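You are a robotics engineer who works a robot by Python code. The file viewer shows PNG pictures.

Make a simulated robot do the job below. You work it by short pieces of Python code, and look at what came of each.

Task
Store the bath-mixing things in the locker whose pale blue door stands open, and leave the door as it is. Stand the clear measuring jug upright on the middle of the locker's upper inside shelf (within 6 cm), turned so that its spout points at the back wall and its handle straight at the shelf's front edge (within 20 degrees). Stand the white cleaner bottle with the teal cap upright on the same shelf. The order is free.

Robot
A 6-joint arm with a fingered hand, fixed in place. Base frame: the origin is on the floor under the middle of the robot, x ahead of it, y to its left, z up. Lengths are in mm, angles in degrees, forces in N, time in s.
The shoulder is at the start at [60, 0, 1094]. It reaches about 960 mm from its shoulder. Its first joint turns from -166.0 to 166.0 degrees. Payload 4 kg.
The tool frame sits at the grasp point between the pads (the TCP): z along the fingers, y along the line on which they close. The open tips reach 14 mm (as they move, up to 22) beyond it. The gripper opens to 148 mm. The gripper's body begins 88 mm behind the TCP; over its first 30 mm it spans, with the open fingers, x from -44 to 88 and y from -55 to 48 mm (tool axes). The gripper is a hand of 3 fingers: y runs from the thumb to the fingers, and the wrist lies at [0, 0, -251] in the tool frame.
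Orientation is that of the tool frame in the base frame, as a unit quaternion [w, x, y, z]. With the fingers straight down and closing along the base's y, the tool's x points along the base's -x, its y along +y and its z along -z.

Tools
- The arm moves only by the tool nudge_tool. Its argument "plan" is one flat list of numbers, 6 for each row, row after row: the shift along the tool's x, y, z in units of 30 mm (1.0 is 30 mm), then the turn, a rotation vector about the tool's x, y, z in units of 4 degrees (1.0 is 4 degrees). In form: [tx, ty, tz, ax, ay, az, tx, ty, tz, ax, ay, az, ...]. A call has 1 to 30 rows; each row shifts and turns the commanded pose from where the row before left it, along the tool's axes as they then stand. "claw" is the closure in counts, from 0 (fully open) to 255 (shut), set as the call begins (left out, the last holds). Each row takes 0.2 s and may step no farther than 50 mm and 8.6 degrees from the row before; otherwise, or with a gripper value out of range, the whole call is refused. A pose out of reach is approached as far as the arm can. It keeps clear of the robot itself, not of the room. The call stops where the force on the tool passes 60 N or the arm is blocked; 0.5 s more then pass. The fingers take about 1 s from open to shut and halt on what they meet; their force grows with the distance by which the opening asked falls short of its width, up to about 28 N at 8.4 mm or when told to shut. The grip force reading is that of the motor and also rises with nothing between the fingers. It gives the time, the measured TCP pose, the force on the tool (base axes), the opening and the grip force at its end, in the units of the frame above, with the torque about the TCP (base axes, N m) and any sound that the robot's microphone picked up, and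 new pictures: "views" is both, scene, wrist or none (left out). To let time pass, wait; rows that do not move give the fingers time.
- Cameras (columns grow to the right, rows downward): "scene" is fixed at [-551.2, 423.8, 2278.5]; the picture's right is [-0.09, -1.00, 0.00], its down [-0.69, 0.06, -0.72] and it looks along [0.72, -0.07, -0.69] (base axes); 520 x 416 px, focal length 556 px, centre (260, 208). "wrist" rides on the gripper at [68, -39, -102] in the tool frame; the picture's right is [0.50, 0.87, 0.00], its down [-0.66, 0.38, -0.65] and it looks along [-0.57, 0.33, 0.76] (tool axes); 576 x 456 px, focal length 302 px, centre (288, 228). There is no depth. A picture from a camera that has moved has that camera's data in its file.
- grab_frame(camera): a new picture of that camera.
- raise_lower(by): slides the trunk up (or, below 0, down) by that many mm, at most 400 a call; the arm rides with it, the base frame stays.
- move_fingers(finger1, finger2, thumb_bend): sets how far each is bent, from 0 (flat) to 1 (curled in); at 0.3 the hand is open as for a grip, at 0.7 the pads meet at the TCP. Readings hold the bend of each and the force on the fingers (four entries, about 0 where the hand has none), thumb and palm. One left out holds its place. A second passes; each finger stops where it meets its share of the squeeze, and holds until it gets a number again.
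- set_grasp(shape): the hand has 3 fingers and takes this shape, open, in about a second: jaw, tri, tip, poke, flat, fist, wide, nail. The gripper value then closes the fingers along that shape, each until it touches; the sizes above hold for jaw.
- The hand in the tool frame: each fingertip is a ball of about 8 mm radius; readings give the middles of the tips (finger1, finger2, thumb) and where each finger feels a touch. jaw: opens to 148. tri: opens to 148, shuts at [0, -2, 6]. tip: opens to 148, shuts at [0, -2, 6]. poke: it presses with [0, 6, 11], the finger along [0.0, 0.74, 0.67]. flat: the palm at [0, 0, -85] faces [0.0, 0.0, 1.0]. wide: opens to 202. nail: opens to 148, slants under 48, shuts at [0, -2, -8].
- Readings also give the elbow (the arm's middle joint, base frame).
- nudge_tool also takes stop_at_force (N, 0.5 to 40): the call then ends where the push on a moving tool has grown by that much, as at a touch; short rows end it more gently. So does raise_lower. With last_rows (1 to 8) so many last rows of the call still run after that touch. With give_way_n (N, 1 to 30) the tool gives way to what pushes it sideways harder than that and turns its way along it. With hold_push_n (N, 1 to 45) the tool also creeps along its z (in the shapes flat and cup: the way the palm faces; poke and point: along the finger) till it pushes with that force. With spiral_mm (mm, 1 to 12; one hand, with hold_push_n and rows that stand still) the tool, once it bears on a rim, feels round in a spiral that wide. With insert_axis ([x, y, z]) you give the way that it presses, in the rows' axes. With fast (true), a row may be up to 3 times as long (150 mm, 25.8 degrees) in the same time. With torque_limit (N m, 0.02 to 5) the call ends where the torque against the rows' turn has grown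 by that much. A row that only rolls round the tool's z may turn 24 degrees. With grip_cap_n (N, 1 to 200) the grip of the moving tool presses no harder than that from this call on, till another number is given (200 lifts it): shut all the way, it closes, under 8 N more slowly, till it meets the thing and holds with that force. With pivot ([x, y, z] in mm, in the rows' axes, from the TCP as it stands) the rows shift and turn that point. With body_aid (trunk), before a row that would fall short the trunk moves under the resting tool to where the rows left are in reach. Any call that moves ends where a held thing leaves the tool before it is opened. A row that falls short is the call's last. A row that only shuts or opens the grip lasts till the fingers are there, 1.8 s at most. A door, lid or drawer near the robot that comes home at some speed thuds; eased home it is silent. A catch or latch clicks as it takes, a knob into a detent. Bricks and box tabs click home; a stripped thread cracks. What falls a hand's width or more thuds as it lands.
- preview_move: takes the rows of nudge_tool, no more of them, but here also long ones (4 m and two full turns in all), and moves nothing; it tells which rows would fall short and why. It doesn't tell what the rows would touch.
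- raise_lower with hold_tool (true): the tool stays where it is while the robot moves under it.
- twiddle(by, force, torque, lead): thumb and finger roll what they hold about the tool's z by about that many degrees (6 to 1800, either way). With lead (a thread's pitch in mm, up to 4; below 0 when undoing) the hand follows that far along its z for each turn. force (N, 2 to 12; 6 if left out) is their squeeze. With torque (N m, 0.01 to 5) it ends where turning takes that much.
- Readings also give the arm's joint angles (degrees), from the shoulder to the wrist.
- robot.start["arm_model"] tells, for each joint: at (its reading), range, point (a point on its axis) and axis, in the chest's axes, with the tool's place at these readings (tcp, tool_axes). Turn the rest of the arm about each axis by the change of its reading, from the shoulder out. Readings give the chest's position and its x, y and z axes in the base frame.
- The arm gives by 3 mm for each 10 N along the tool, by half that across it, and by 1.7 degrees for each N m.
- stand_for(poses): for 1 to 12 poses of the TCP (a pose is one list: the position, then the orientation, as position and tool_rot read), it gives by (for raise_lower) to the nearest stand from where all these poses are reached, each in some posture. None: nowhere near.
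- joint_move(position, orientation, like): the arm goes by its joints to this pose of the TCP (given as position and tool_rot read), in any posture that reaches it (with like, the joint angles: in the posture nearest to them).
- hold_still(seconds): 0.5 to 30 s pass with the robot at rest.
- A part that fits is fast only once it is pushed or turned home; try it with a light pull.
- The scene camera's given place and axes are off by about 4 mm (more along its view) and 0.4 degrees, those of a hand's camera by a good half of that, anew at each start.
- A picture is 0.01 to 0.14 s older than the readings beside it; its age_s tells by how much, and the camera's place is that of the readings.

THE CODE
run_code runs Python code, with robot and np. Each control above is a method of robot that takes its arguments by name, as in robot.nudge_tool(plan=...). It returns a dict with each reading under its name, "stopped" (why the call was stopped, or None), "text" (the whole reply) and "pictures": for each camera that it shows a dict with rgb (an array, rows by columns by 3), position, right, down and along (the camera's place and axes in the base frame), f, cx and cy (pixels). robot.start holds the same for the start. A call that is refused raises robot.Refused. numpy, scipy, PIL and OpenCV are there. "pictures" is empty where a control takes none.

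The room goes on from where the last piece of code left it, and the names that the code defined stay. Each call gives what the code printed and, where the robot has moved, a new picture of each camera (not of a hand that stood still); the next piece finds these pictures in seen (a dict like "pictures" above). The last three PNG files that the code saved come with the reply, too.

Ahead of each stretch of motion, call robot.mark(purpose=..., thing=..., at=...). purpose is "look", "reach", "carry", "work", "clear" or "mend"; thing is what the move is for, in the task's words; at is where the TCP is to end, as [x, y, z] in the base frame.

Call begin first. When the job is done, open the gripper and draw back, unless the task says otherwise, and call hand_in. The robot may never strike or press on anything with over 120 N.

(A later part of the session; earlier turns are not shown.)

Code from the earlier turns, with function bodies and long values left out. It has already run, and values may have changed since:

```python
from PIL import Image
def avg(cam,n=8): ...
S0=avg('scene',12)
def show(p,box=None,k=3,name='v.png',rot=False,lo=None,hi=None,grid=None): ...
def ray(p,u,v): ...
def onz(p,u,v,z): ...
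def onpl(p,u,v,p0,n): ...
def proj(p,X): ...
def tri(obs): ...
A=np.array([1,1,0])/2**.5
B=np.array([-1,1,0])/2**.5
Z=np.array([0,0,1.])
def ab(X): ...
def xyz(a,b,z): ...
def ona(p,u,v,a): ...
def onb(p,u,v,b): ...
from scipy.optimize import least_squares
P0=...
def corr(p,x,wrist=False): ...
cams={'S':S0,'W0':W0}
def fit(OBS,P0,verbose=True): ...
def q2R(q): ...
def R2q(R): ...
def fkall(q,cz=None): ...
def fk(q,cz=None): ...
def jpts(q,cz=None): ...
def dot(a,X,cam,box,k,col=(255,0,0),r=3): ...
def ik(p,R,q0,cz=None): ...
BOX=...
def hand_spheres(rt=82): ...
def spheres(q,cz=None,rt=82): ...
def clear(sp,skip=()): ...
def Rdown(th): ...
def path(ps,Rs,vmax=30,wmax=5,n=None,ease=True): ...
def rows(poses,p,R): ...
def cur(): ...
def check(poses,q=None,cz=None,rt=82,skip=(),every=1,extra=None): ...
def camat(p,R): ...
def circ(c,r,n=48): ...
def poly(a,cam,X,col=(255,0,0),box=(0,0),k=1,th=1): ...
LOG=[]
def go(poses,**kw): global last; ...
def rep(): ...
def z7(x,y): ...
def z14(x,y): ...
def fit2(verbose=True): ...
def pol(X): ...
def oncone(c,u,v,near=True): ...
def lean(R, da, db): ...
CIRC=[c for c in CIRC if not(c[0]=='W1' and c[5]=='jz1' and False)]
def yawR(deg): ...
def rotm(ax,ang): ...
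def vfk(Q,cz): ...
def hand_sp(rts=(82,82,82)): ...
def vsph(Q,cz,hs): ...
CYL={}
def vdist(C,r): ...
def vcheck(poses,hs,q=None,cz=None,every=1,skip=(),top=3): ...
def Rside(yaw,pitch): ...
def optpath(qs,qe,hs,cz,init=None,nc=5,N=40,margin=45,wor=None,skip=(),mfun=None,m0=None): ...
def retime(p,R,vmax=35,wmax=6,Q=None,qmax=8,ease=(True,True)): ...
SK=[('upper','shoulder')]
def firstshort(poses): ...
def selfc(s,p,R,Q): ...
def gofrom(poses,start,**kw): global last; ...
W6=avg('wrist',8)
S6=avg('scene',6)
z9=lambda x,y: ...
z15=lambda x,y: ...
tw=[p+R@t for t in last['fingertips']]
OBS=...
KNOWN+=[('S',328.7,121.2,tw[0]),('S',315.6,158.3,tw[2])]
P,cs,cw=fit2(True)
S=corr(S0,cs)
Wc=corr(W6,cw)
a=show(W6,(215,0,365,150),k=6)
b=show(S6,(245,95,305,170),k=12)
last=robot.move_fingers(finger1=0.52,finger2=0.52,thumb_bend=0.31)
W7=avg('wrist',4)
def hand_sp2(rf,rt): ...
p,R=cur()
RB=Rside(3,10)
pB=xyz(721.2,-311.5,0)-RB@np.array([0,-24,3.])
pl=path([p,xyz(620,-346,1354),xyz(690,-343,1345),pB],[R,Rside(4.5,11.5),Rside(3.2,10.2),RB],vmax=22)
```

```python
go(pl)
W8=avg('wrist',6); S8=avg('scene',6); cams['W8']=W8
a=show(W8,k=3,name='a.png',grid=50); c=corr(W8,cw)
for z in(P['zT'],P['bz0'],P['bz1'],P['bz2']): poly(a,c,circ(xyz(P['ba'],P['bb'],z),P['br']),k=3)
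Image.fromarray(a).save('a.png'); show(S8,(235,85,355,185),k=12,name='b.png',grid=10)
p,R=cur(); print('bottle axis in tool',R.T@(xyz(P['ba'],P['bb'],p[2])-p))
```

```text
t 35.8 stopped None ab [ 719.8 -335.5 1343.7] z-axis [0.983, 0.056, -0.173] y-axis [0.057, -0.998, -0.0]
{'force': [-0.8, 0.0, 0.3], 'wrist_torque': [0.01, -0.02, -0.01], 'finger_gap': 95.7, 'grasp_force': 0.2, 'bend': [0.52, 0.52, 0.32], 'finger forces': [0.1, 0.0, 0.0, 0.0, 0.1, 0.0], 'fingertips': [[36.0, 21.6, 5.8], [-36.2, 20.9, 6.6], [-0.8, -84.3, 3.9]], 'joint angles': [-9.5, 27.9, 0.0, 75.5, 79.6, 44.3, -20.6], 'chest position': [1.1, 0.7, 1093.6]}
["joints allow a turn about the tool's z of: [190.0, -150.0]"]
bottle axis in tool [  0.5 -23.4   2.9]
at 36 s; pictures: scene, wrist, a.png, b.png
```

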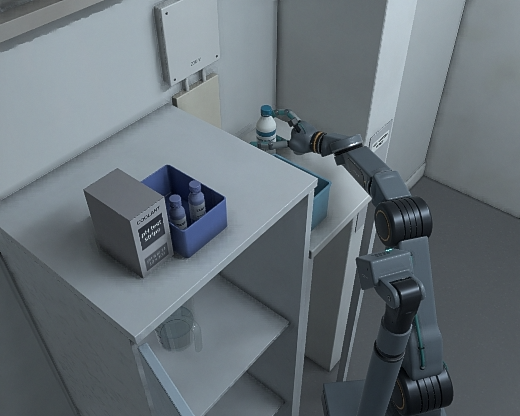

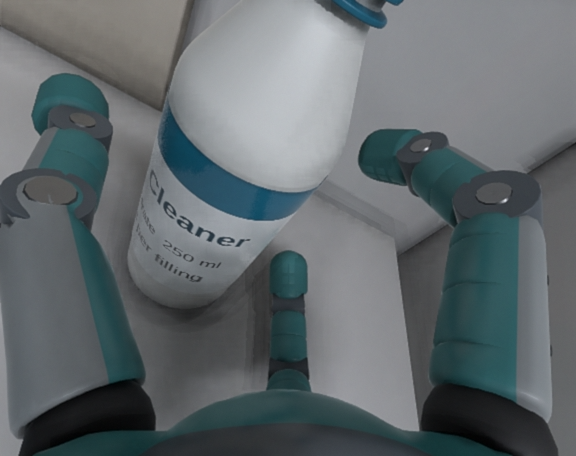

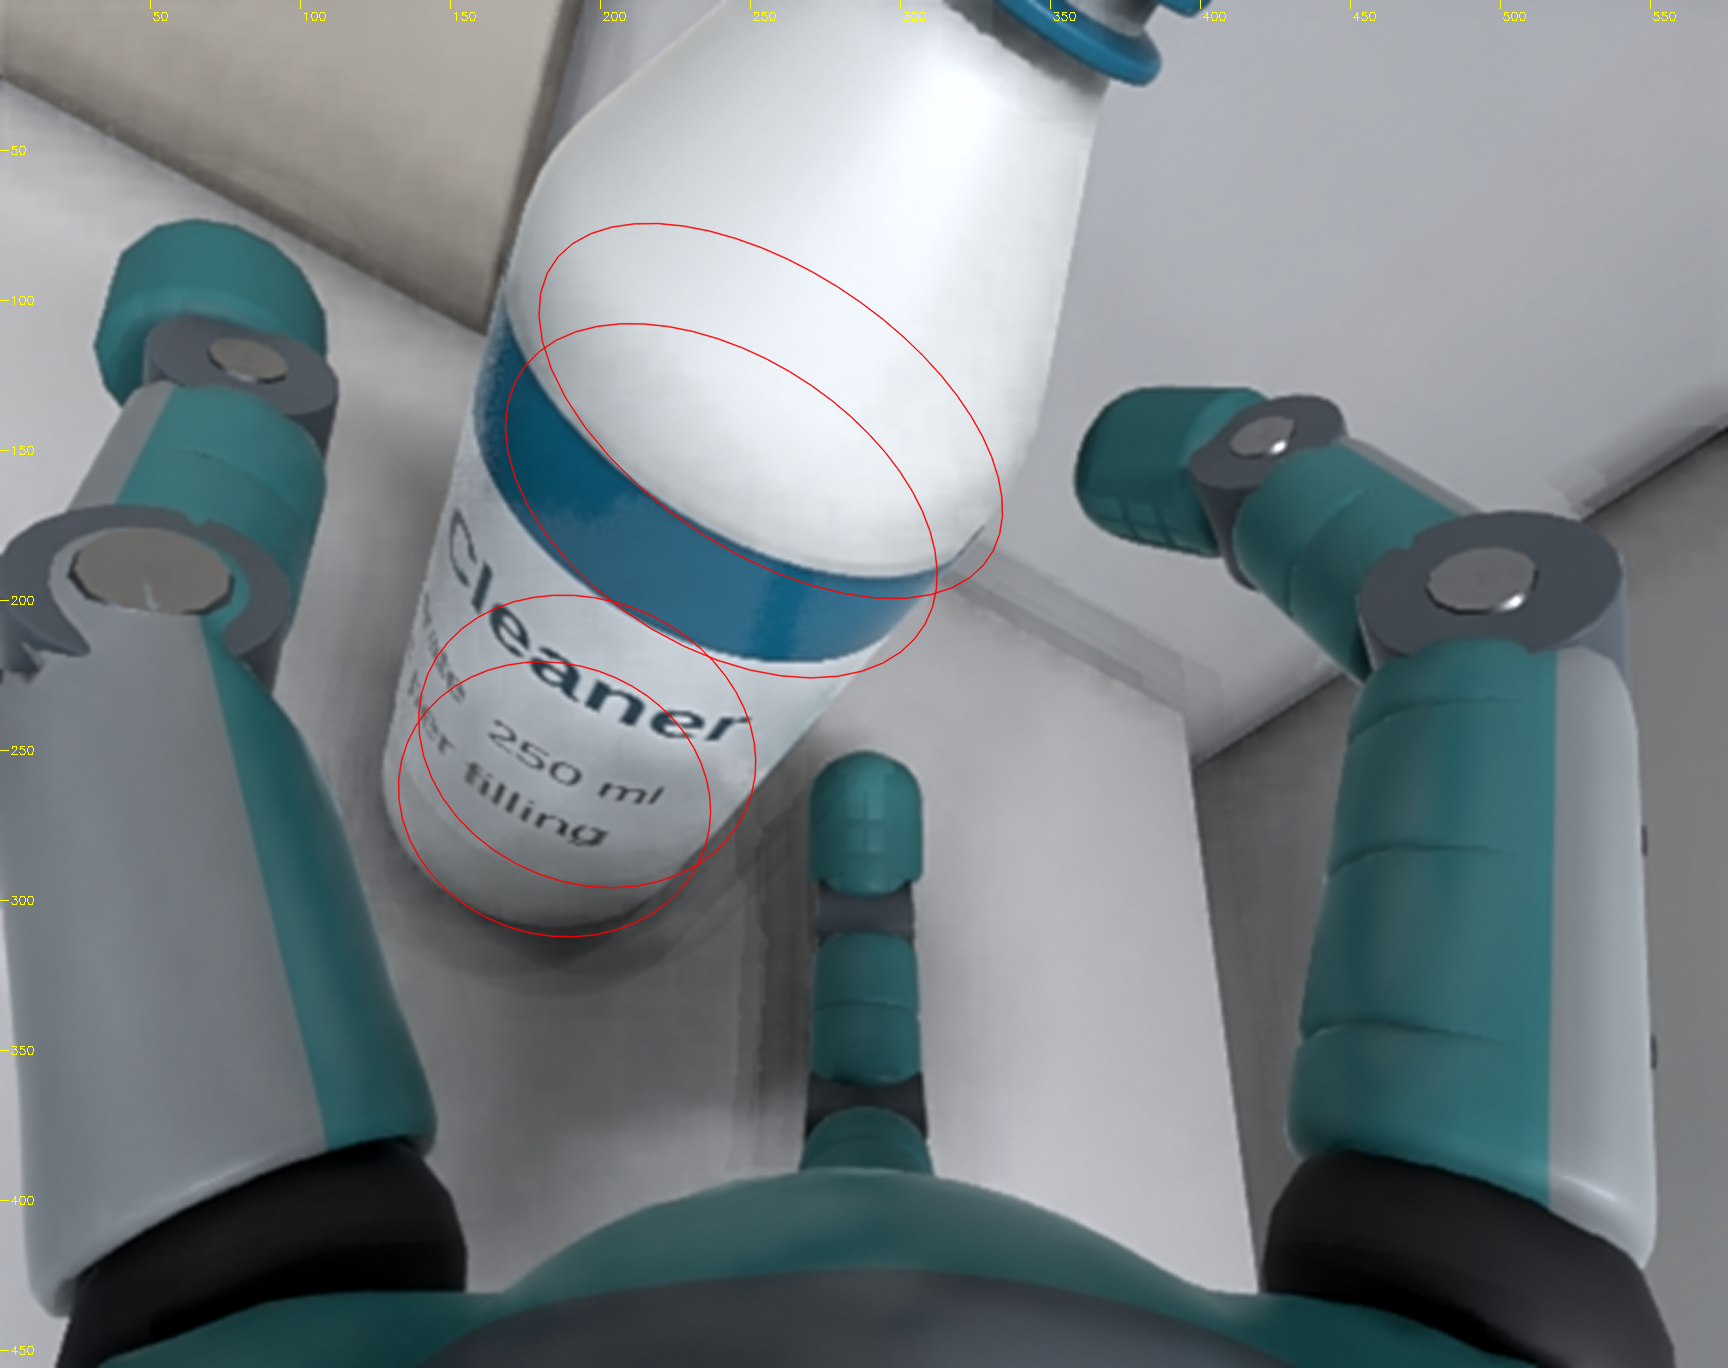

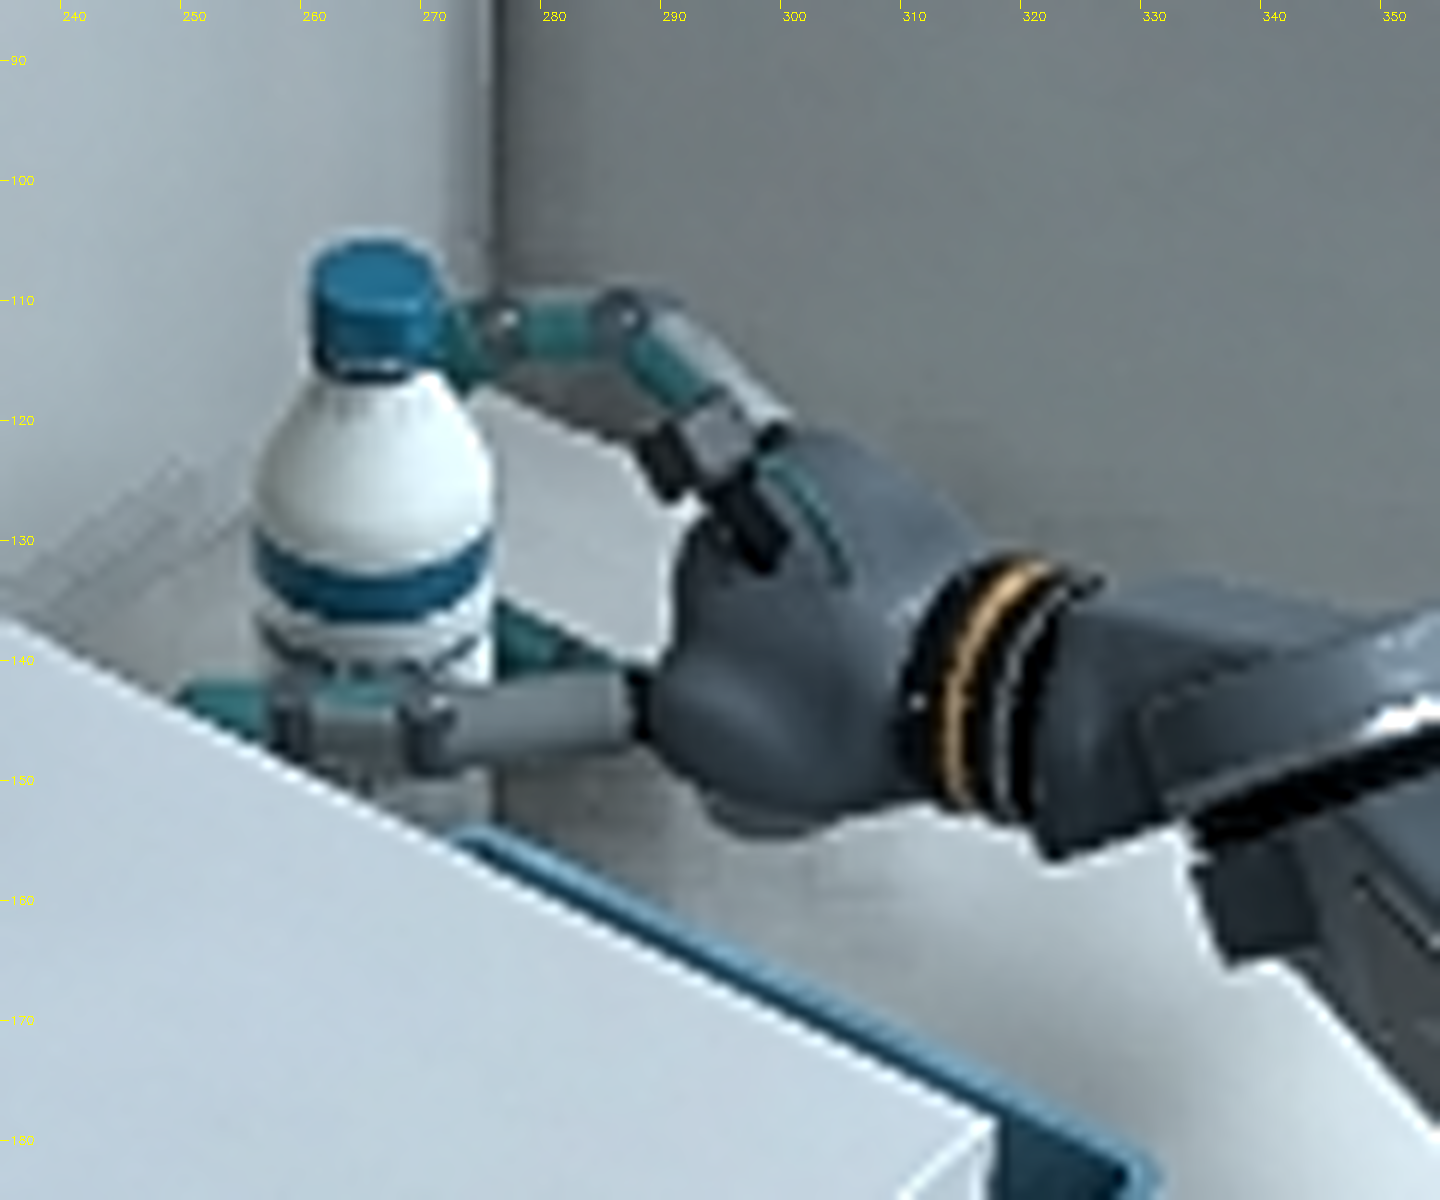

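```python
p,R=cur()
print('cam in tool now',R.T@(W8['position']-p))
top=[(505,310),(530,375),(600,455),(700,520),(800,562),(890,576),(945,565)]; bot=[(475,430),(510,520),(590,595),(690,645),(790,662),(865,648)]
for c in(W8,corr(W8,cw),camat(p,R)):
    def rs(x):
        r=[np.linalg.norm(ab(onz(c,u/3,v/3,x[2]))[:2]-x[:2])-x[4] for u,v in top]+[np.linalg.norm(ab(onz(c,u/3,v/3,x[3]))[:2]-x[:2])-x[4] for u,v in bot]
        return r+[(x[4]-28.3)*1,(x[2]-x[3]-15)*1]
    s_=least_squares(rs,[721,-310,1370,1355,28]); print(s_.x,np.abs(s_.fun).max().round(2),R.T@(xyz(s_.x[0],s_.x[1],p[2])-p))
```

```text
cam in tool now [  68.8  -38.9 -102.7]
[ 716.8 -307.3 1376.  1360.8   28.2] 0.51 [ -0.2 -28.3  -1.3]
[ 717.6 -308.1 1374.3 1359.1   28.2] 0.52 [ -0.1 -27.5  -0.6]
[ 716.6 -305.2 1377.  1361.9   28.2] 0.5 [ -0.3 -30.4  -1.4]
at 36 s; pictures: none, as the robot has not moved
```

```python
p,R=cur(); h=np.array([R[0,2],R[1,2],0]); h/=np.linalg.norm(h)
go([(p-R[:,1]*4-h*3,R)])
last=robot.move_fingers(finger1=0.625,finger2=0.625,thumb_bend=0.7); LOG.append(last); rep()
W9=avg('wrist',4); show(W9,k=3,name='a.png',grid=50)
```

```text
t 37.4 stopped None ab [ 717.2 -332.4 1344. ] z-axis [0.984, 0.054, -0.171] y-axis [0.055, -0.998, -0.001]
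{'force': [-0.6, -0.2, -0.3], 'wrist_torque': [-0.01, 0.0, -0.01], 'finger_gap': 95.7, 'grasp_force': 0.1, 'bend': [0.52, 0.52, 0.32], 'finger forces': [0.0, 0.1, 0.1, 0.1, 0.0, 0.1], 'fingertips': [[36.0, 21.6, 5.8], [-36.2, 20.9, 6.6], [-0.8, -84.3, 3.9]], 'joint angles': [-9.6, 27.0, 0.0, 76.7, 80.2, 44.2, -21.2], 'chest position': [1.0, 0.7, 1093.6]}
["joints allow a turn about the tool's z of: [190.0, -150.0]"]
t 38.7 stopped None ab [ 716.4 -331.3 1345. ] z-axis [0.984, 0.058, -0.171] y-axis [0.059, -0.998, -0.001]
{'force': [-1.1, -0.4, 1.1], 'wrist_torque': [-0.01, 0.06, 0.0], 'finger_gap': 50.7, 'grasp_force': 26.0, 'bend': [0.58, 0.58, 0.57], 'finger forces': [12.2, 13.0, 0.0, 0.0, 26.6, 0.0], 'fingertips': [[23.0, 19.2, 7.3], [-21.5, 20.1, 8.0], [0.1, -42.9, 10.6]], 'joint angles': [-9.6, 27.0, 0.0, 76.8, 80.0, 44.2, -21.0], 'chest position': [0.8, 0.7, 1093.6]}
['mean force: [-0.46, -0.23, 0.3]', 'touch: [[23.9, 15.2, 4.1], [-22.9, 15.1, 8.2], [0.3, -38.5, 9.4]]']
at 39 s; pictures: scene, wrist, a.png
```

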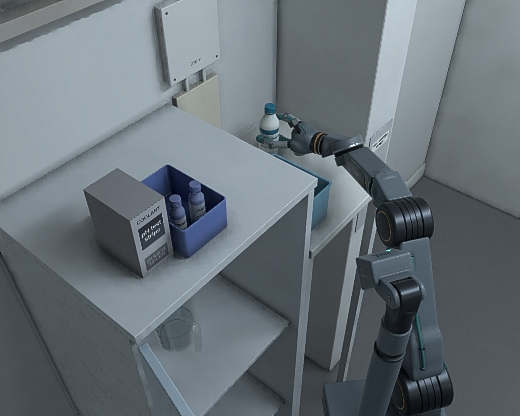

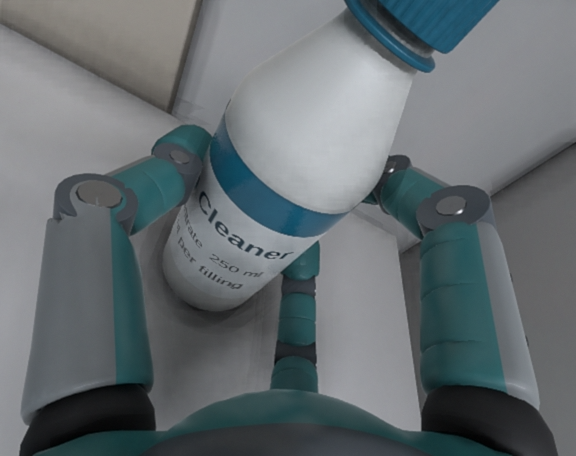

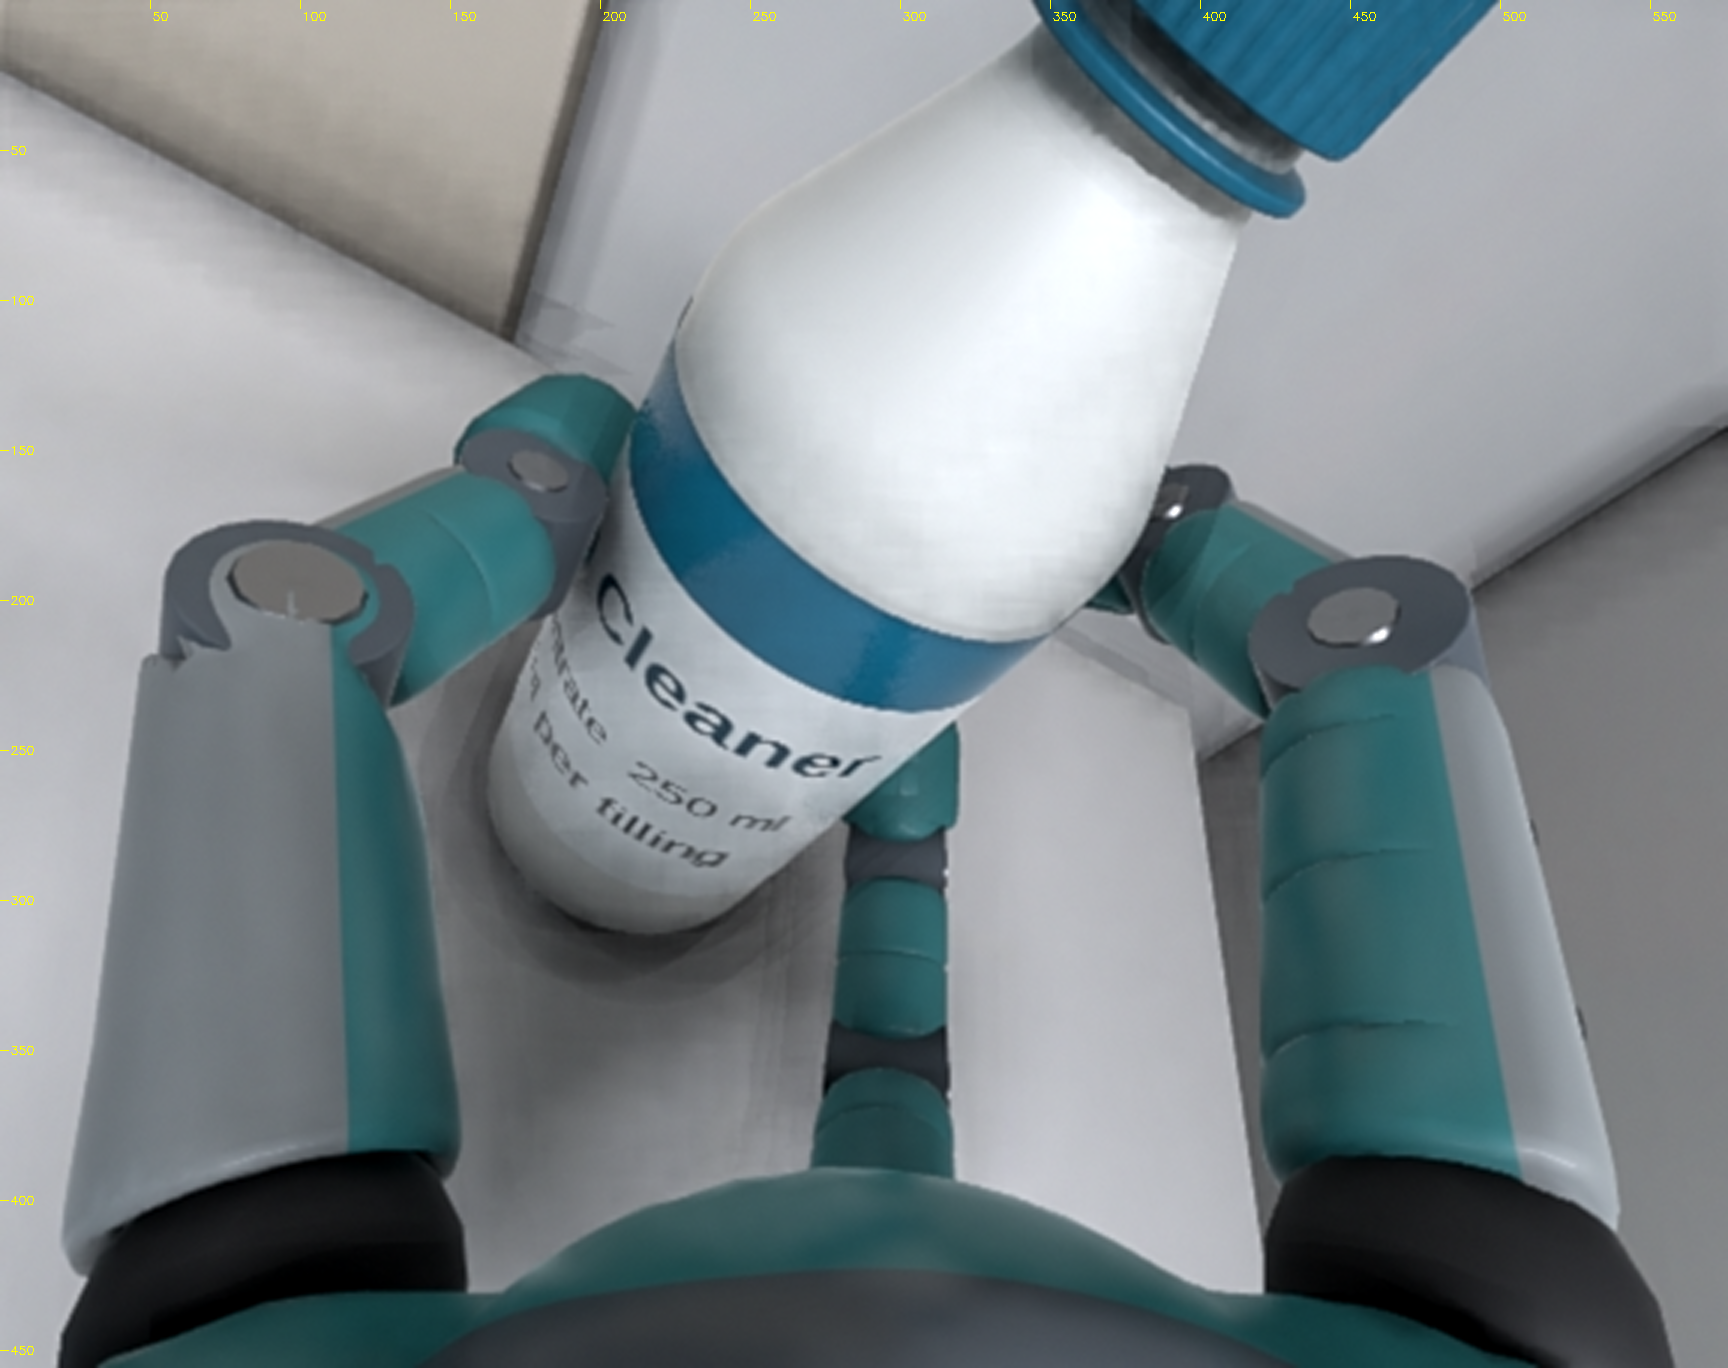

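```python
p,R=cur(); c=corr(W9,cw)
top=[(675,370),(700,440),(780,535),(880,605),(970,637),(1030,637)]; bot=[(632,470),(660,550),(740,635),(830,692),(910,712),(965,703)]; lab=[(497,740),(530,820),(600,875),(690,897),(760,875)]
def rsb(x):
    n=Z+A*x[2]+B*x[3]; n=n/np.linalg.norm(n); c0=xyz(x[0],x[1],x[4]); r=[]
    for pts,hh,w in((top,0,1),(bot,-15,1),(lab,-77,.3)):
        for u,v in pts: r.append(w*(np.linalg.norm(onpl(c,u/3,v/3,c0+n*hh,n)-c0-n*hh)-28.3))
    for u,v in((490,760),(548,620),(845,822),(772,875)):
        o,d=ray(c,u/3,v/3); m=np.cross(d,n); r.append(abs((c0-o)@m)/np.linalg.norm(m)-28.3)
    return r
s_=least_squares(rsb,[720,-320,0,0,1374]); print(np.round(s_.x,3).tolist(),np.round(s_.fun,1)); print('tilt deg',np.degrees(s_.x[2:4]))
a=show(W9,k=2)
n=Z+A*s_.x[2]+B*s_.x[3]
for hh,rr in((0,28.3),(-15,28.3),(-77,28.3),(-101,26),(37,15)): poly(a,c,circ(xyz(s_.x[0],s_.x[1],s_.x[4])+n*hh,rr),k=2)
Image.fromarray(a).save('v.png')
print(proj(S,xyz(s_.x[0],s_.x[1],s_.x[4])+n*60))
S9=avg('scene',4); show(S9,(235,85,355,185),k=10,name='b.png',grid=10)
```

```text
[717.03, -322.421, -0.039, 0.002, 1374.835] [ 0.2  0.4  0.1  0.1  0.1 -0.  -0.2 -0.1 -0.7 -0.2  0.2 -0.1  0.7  0.5
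  0.2 -0.1 -0.4 -0.2  0.   0.7 -0.5]
tilt deg [-2.2  0.1]
[270.9 106.2]
at 39 s; pictures: v.png, b.png
```

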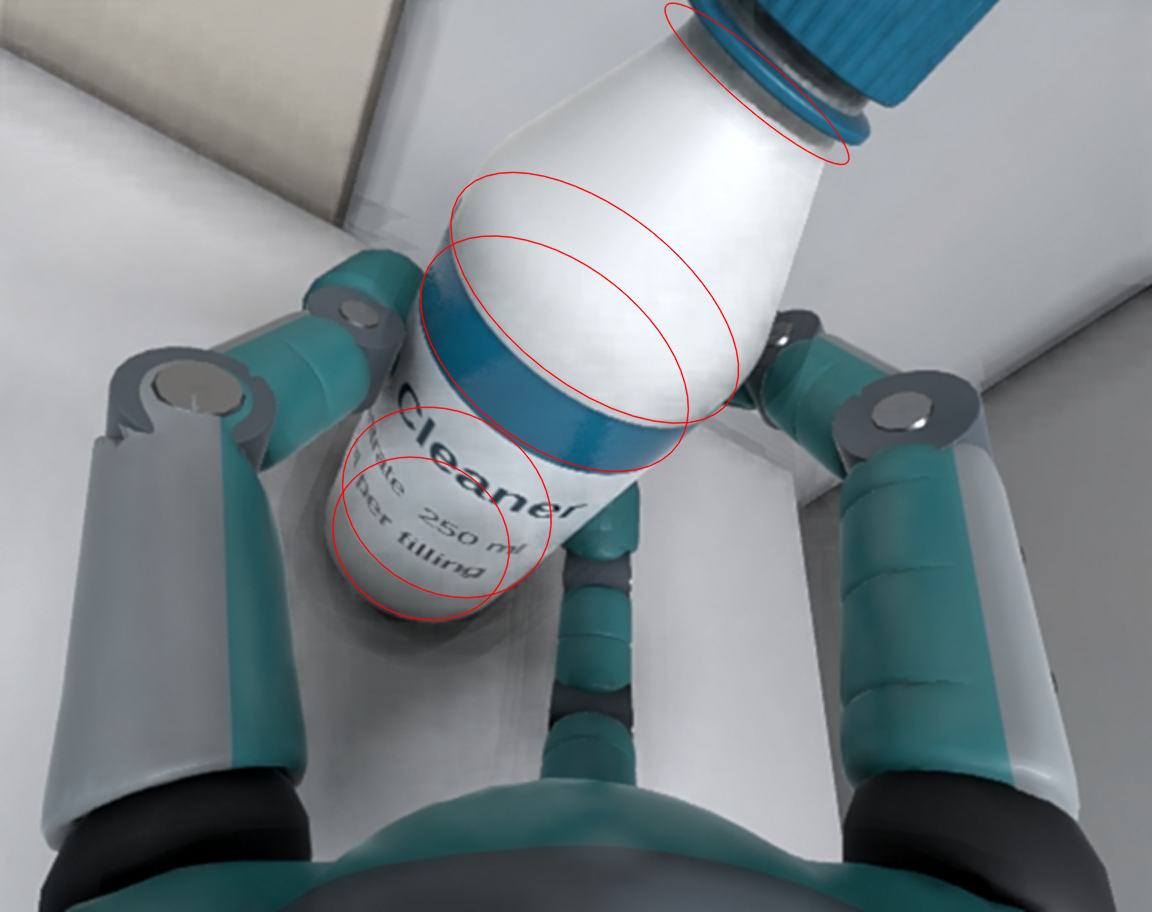

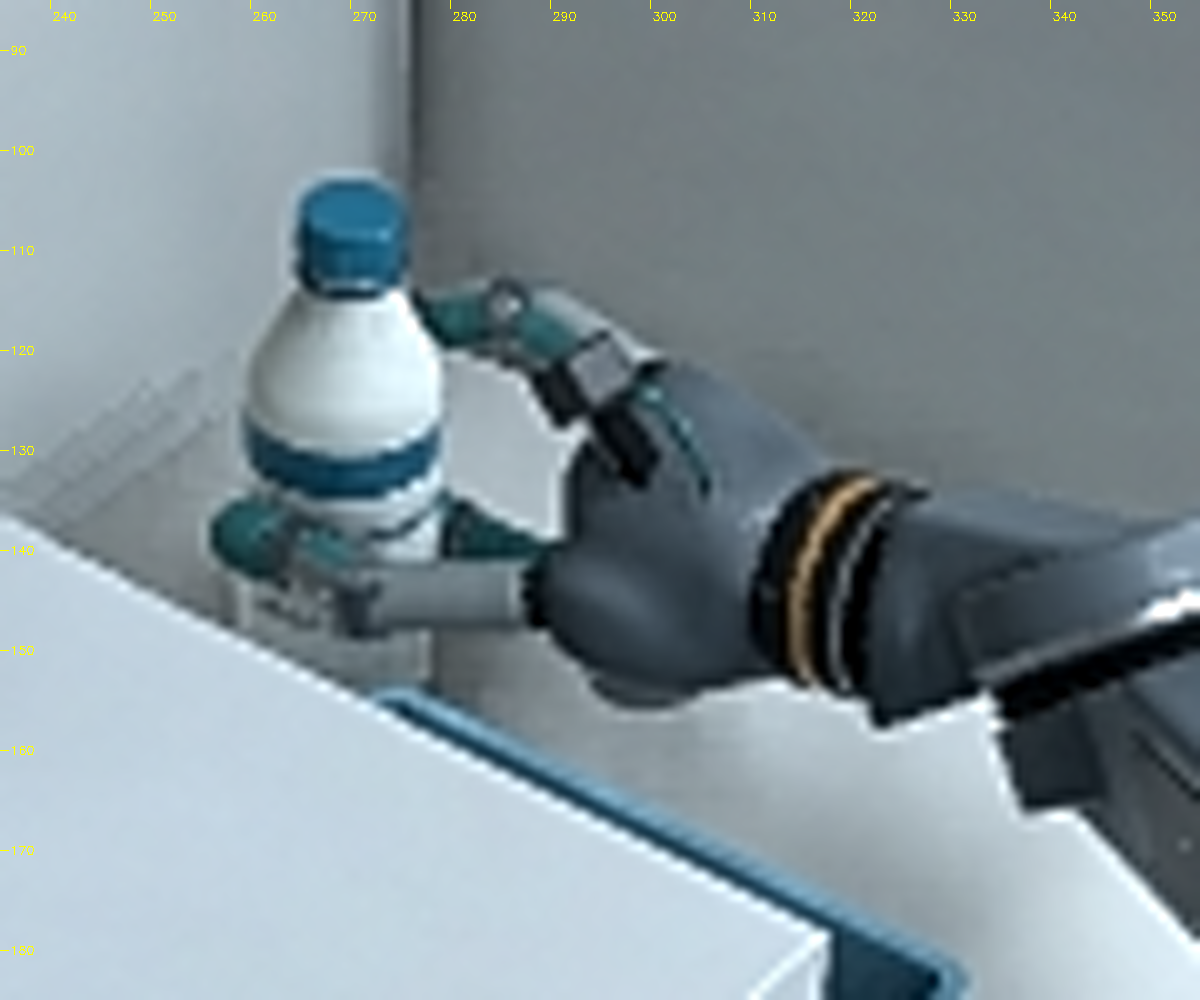

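```python
p,R=cur(); cz=last['chest position'][2]
n=Z+A*s_.x[2]+B*s_.x[3]; n/=np.linalg.norm(n); cb=xyz(s_.x[0],s_.x[1],s_.x[4])-n*(s_.x[4]-1271.6)
nT=R.T@n; baseT=R.T@(cb-p); print(nT.round(3).tolist(),baseT)
CYL.pop('bottle',None)
hsB=hand_sp2(30,45)+[(baseT+nT*h_,r_,'bottle') for h_,r_ in((28,33),(55,29),(85,29),(110,25),(146,19))]
PIT=np.degrees(np.arctan2(-nT[2],nT[0])); print('pitch',PIT)
p1=p+Z*22-A*12; R1=Rside(4,PIT)
pa=path([p,p+Z*12-A*2,p1],[R,R,R1],vmax=9,ease=False)
Qa=vcheck(pa,hsB,skip=SK)
YP=52; RP=Rside(YP,PIT); pP=xyz(500,312,996+14)-RP@baseT; print(ab(pP))
qP,e=ik(pP,RP,[-72.6,29.5,0,135.3,134.4,75.6,-104.9],cz); print(qP,e)
def wb(s,p_,R_,Q): return np.r_[selfc(s,p_,R_,Q),((R_@nT)[:,:2]*500).ravel(),np.maximum(Q[:,3]-139,0)*3]
ini=[Qa[-1]]
for X,yw in((xyz(500,-330,1375),15),(xyz(335,-200,1350),55),(xyz(320,-30,1270),72),(xyz(380,140,1160),65)):
    q_,e=ik(X,Rside(yw,PIT),ini[-1],cz); ini.append(q_); print(q_,e)
ini.append(qP)
Q,pp,RR=optpath(Qa[-1],qP,hsB,cz,init=ini,nc=8,N=50,skip=SK,wor=wb)
pb=retime(pp,RR,Q=Q,ease=(True,True),vmax=32,wmax=6,qmax=7)
print(len(pb)); Qb=vcheck(pb,hsB,q=Qa[-1],skip=SK,every=2)
print('max tilt',max(np.degrees(np.arccos(min(1,(R_@nT)[2]))) for _,R_ in pb))
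print(firstshort(pa[-1:]+pb[1::2]))
```

```text
[0.978, -0.005, -0.209] [-71.4  -8.3  17.6]
pitch 12.048348755761234
0 [ 715 -331 1354] yaw 3 pitch 10 [-10  27  76  78  44 -19]  bottle-table:4 finger-table:26 forearm-bin:39
1 [ 712 -331 1361] yaw 3 pitch 10 [ -9  26  75  76  45 -16]  bottle-table:11 finger-table:34 forearm-bin:43
2 [ 704 -331 1367] yaw 4 pitch 12 [ -9  26  73  70  46 -12]  bottle-table:17 finger-table:41 finger-bin:51
[ 505.1  305.1 1083.5]
[ -71.3   28.     0.   134.4  131.    73.3 -101.9] 0.0013007344767100026
[ 12.9   9.8   0.   95.5  58.2  83.7 -36.3] 0.0012883991749779173
[ 22.1   6.9   0.  103.9   2.  151.9 -93.1] 0.0009009700870452255
[  2.6  -1.    0.  129.3  13.2 131.9 -93.4] 0.00034106331388854136
[-35.3   5.2   0.  150.2  73.8  86.4 -90.3] 0.03627350207089865
40
0 [ 694 -332 1368] yaw 5 pitch 12 [ -8  25  75  70  48 -13]  bottle-table:18 finger-table:43 finger-bin:46
2 [ 642 -337 1375] yaw 8 pitch 12 [ -2  20  80  68  58 -19]  bottle-table:25 finger-bin:47 finger-table:50
4 [ 581 -340 1382] yaw 11 pitch 12 [  4  15  86  64  68 -25]  bottle-table:32 finger-bin:52 finger-table:56
6 [ 518 -337 1387] yaw 12 pitch 12 [ 11  10  92  60  79 -31]  bottle-table:37 finger-bin:52 finger-table:61
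8 [ 456 -327 1391] yaw 14 pitch 12 [ 18   5  99  55  88 -37]  bottle-table:40 finger-bin:49 finger-table:65
10 [ 399 -301 1393] yaw 14 pitch 12 [ 25  -1 106  50  98 -42]  finger-bin:41 bottle-table:43 bottle-bin:46
12 [ 355 -256 1394] yaw 16 pitch 12 [ 30  -9 113  45 106 -47]  bottle-bin:46 bottle-table:52 finger-bin:69
14 [ 330 -200 1392] yaw 18 pitch 12 [ 32 -16 120  40 112 -51]  bottle-table:64 bottle-bin:66 finger-bin:76
16 [ 320 -142 1386] yaw 22 pitch 12 [ 30 -22 125  38 116 -53]  bottle-top:59 bottle-sideR:60 bottle-table:67
18 [ 317  -86 1378] yaw 28 pitch 12 [ 25 -27 129  37 117 -53]  bottle-sideR:41 finger-sideR:49 bottle-top:51
20 [ 318  -37 1368] yaw 35 pitch 12 [ 16 -29 132  39 114 -52]  finger-sideR:42 bottle-sideR:43 bottle-top:56
22 [ 324    6 1356] yaw 43 pitch 12 [  4 -28 134  43 108 -50]  finger-sideR:55 bottle-sideR:59 bottle-top:61
24 [ 335   48 1340] yaw 51 pitch 12 [ -9 -25 135  49 100 -50]  finger-sideR:60 bottle-top:65 finger-top:79
26 [ 351   94 1321] yaw 58 pitch 12 [-23 -21 136  56  91 -50]  hand-sideR:63 finger-sideR:73 bottle-top:75
28 [ 371  142 1297] yaw 63 pitch 12 [-36 -15 137  66  81 -53]  hand-sideR:56 wrist-sideR:78 finger-sideR:90
30 [ 396  188 1263] yaw 65 pitch 12 [-47  -7 137  78  73 -59]  wrist-sideR:46 hand-sideR:50 wrist-table:69
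32 [ 422  228 1223] yaw 65 pitch 12 [-55   1 138  91  68 -69]  wrist-sideR:39 forearm-sideR:58 hand-sideR:66
34 [ 450  261 1178] yaw 62 pitch 12 [-61  10 137 105  67 -80]  wrist-sideR:55 finger-handle:56 forearm-sideR:64
36 [ 478  285 1132] yaw 58 pitch 12 [-66  19 136 118  69 -92]  finger-handle:43 bottle-shelf:57 hand-handle:65
38 [ 501  302 1092] yaw 53 pitch 12 [ -70   27  135  129   73 -100]  bottle-shelf:18 finger-shelf:42 finger-handle:44
39 [ 505  305 1084] yaw 52 pitch 12 [ -71   28  134  131   73 -102]  bottle-shelf:10 finger-shelf:34 finger-handle:45
max tilt 0.3090976315653266
(None, 'every row is in reach')
at 39 s; pictures: scene, wrist
```

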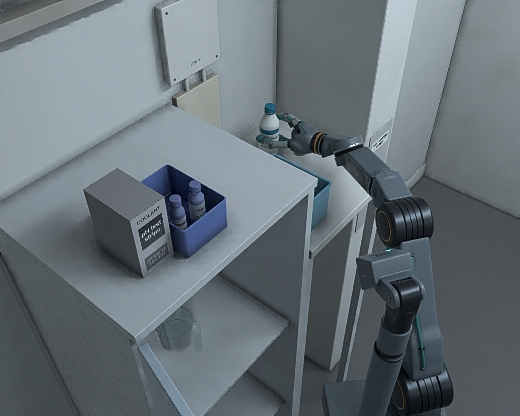

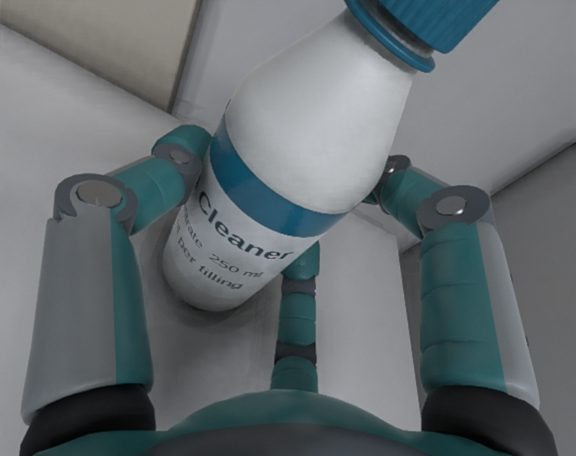

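```python
for vm in np.arange(36,50,.5):
    pb=retime(pp,RR,Q=Q,ease=(True,True),vmax=vm,wmax=vm/5,qmax=vm/4.2)
    if len(pb)<=30: break
rr=np.array(rows(pb,*pa[-1])).reshape(-1,6); print(vm,len(pb),np.linalg.norm(rr[:,:3],axis=1).max()*30,np.linalg.norm(rr[:,3:],axis=1).max()*4)
robot.mark(purpose='carry',thing='white cleaner bottle with the teal cap',at=(pP-Z*14).tolist())
go(pa)
ff=last['finger forces']
if last['stopped'] is None and ff[4]>18 and min(ff[:2])>6 and last['force'][2]<-0.5:
    gofrom(pb,pa[-1])
W10=avg('wrist',4); S10=avg('scene',4); show(W10,k=3,name='a.png',grid=50); show(S10,(110,220,370,416),k=6,name='b.png',grid=20)
```

```text
43.0 30 42.48157348136707 5.727729894131878
t 39.7 stopped None ab [ 705.8 -330.9 1366.1] z-axis [0.977, 0.064, -0.204] y-axis [0.066, -0.998, 0.002]
{'force': [-0.4, 1.4, -3.1], 'wrist_torque': [-0.03, -0.06, -0.04], 'finger_gap': 47.5, 'grasp_force': 25.1, 'bend': [0.6, 0.57, 0.57], 'finger forces': [11.5, 13.5, 0.0, 0.0, 25.1, 0.0], 'fingertips': [[20.2, 17.1, 7.8], [-23.5, 20.2, 9.5], [0.2, -42.2, 10.5]], 'joint angles': [-8.8, 25.6, 0.0, 73.7, 70.7, 45.7, -12.2], 'chest position': [1.2, 0.7, 1093.6]}
['touch: [[20.7, 13.6, 3.6], [-22.7, 15.3, 9.1], [0.9, -38.4, 8.4]]', "joints allow a turn about the tool's z of: [180.0, -160.0]"]
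t 46.6 stopped None ab [ 508.3  306.2 1081.2] z-axis [0.605, 0.769, -0.207] y-axis [0.787, -0.617, 0.009]
{'force': [-0.1, 0.6, -2.3], 'wrist_torque': [-0.03, 0.0, -0.03], 'finger_gap': 44.5, 'grasp_force': 23.9, 'bend': [0.61, 0.57, 0.58], 'finger forces': [10.6, 13.0, 0.1, 0.0, 23.4, 0.0], 'fingertips': [[17.8, 15.7, 6.9], [-24.5, 21.2, 9.0], [-0.1, -39.6, 10.0]], 'joint angles': [-71.3, 28.4, 0.0, 134.2, 131.1, 73.7, -102.6], 'chest position': [-0.7, 1.3, 1093.9]}
['touch: [[17.4, 11.8, 4.3], [-23.7, 15.5, 9.0], [-0.5, -37.2, 5.0]]', "joints allow a turn about the tool's z of: [270.0, -70.0]"]
at 47 s; pictures: scene, wrist, a.png, b.png
```

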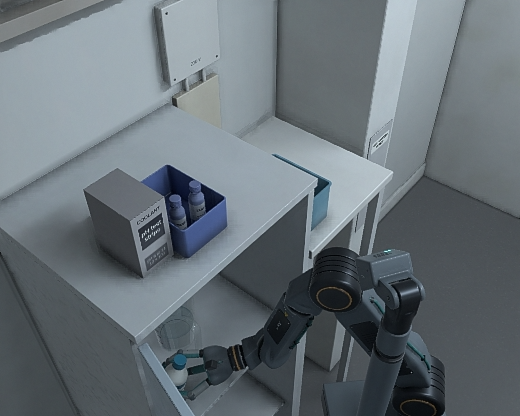

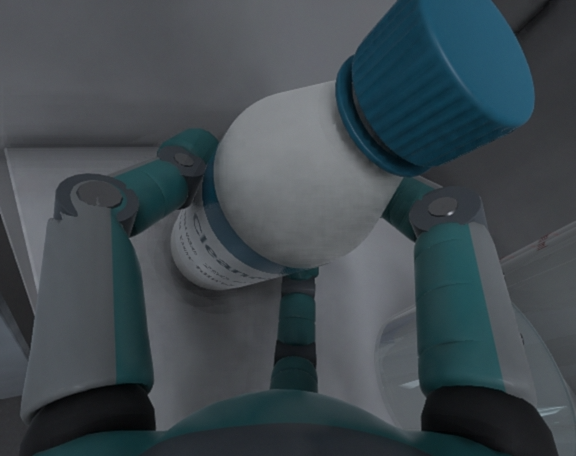

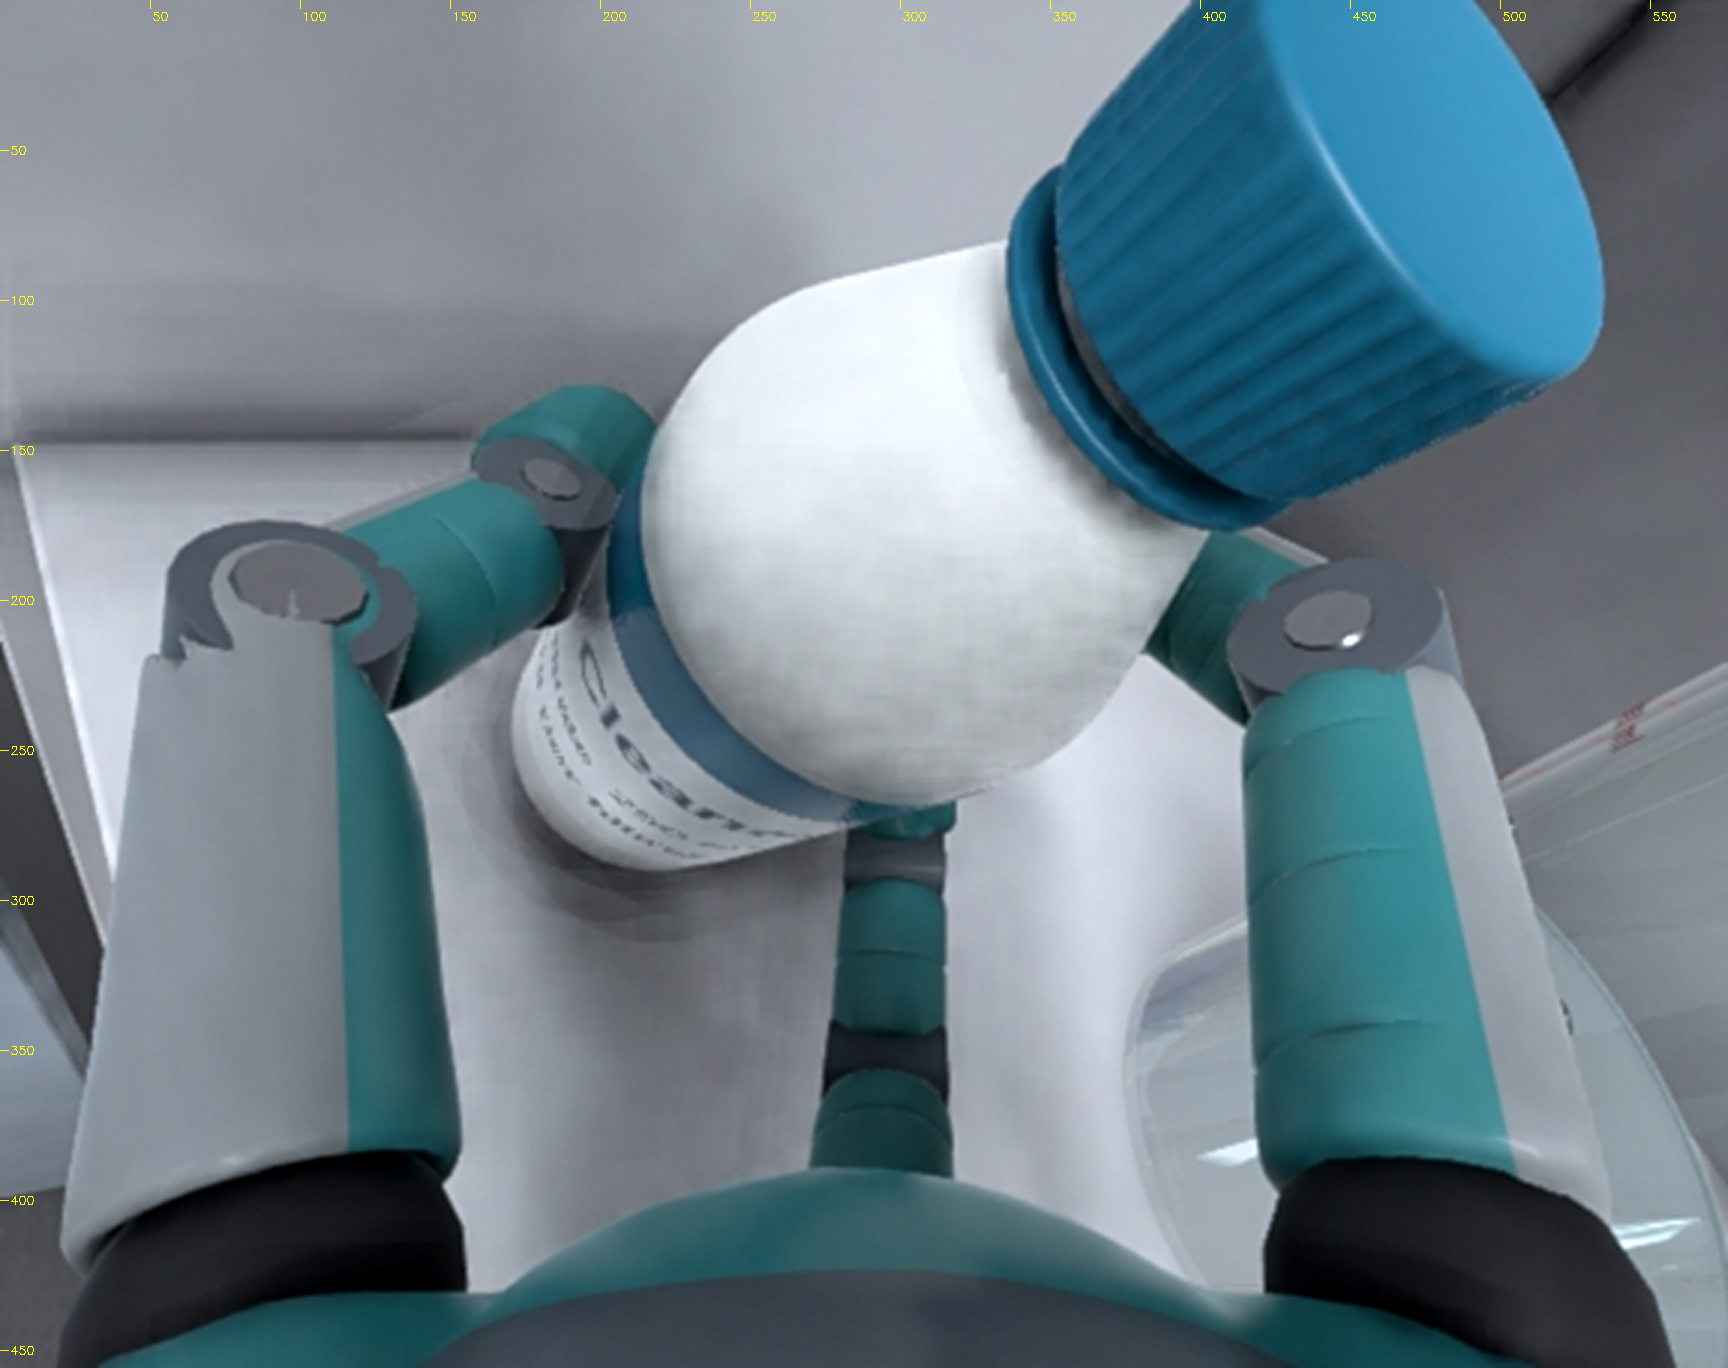

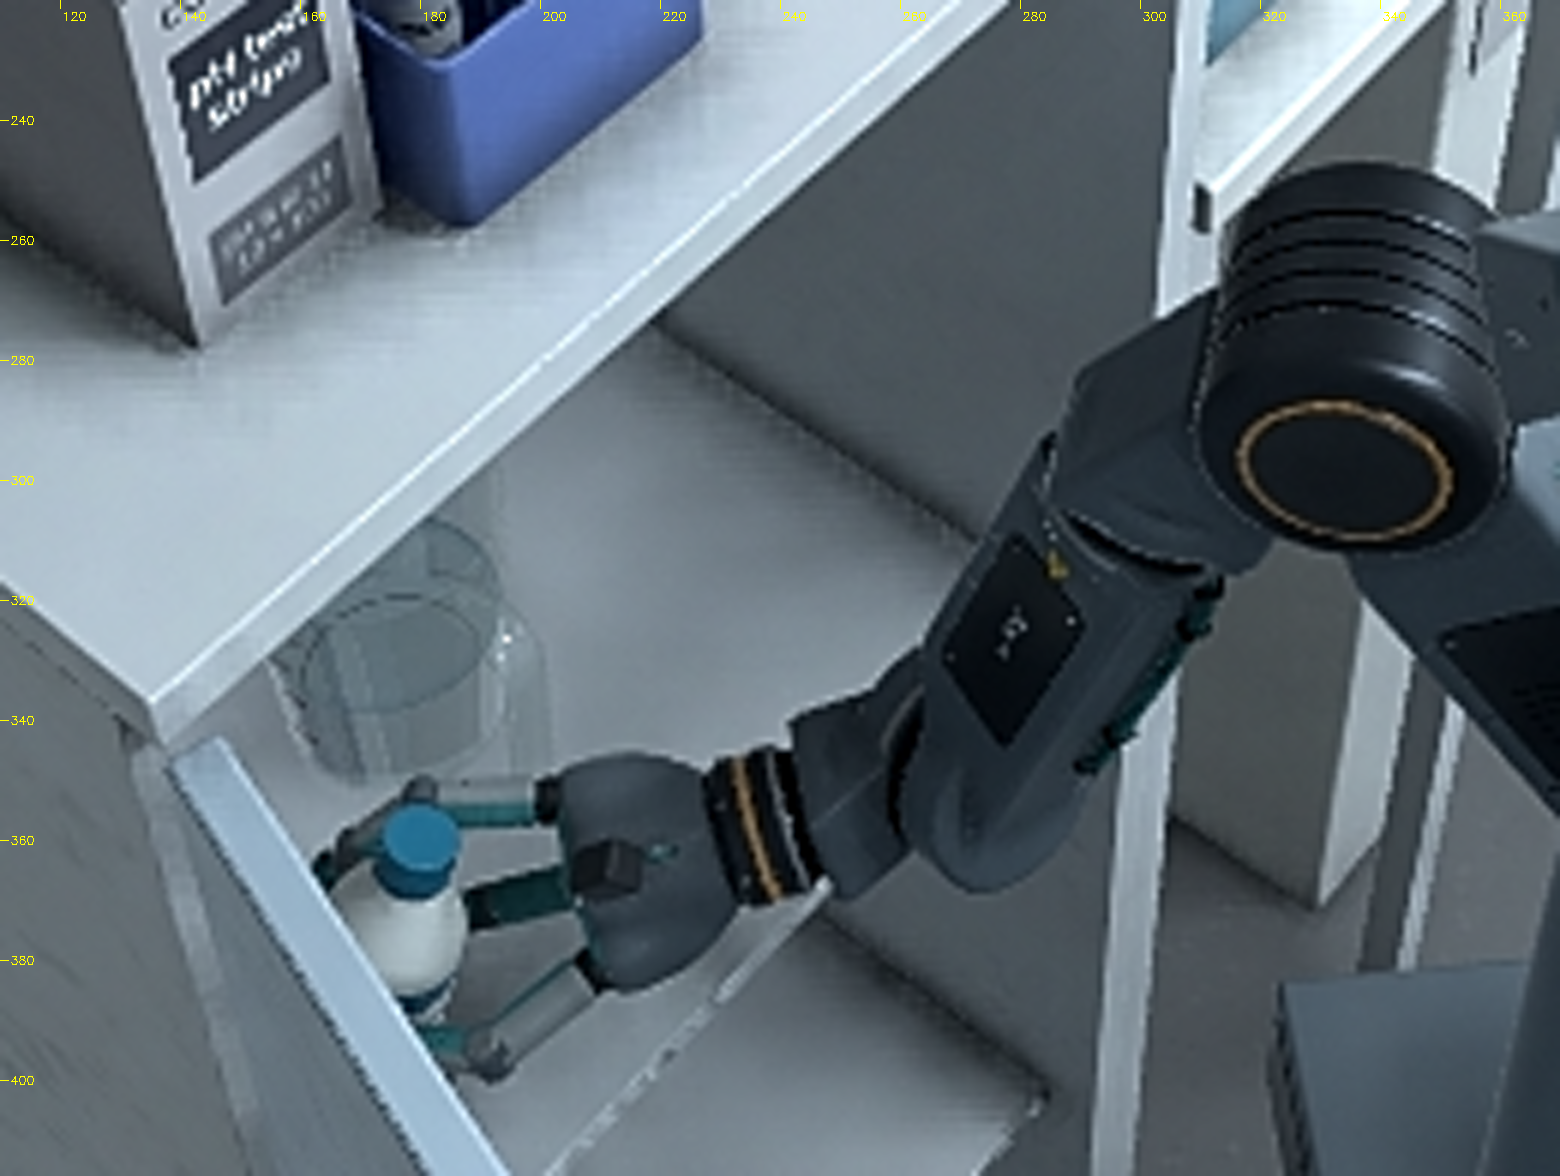

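```python
show(W10,(150,60,430,310),k=6,name='a.png',grid=20); show(W10,(320,0,560,200),k=6,name='c.png',grid=20); show(S10,(150,335,220,410),k=16,name='b.png',grid=10)
# did it keep moving while standing?
g=robot.grab_frame(camera='wrist'); print(g['t'],g['fingertips'],np.abs(g['pictures']['wrist']['rgb'].astype(float)-W10['rgb']).mean())
```

```text
Traceback (most recent call last):
  File "code40", line 4, in <module>
    g=robot.grab_frame(camera='wrist'); print(g['t'],g['fingertips'],np.abs(g['pictures']['wrist']['rgb'].astype(float)-W10['rgb']).mean())
                                              ~^^^^^
KeyError: 't'
at 47 s; pictures: a.png, c.png, b.png
```

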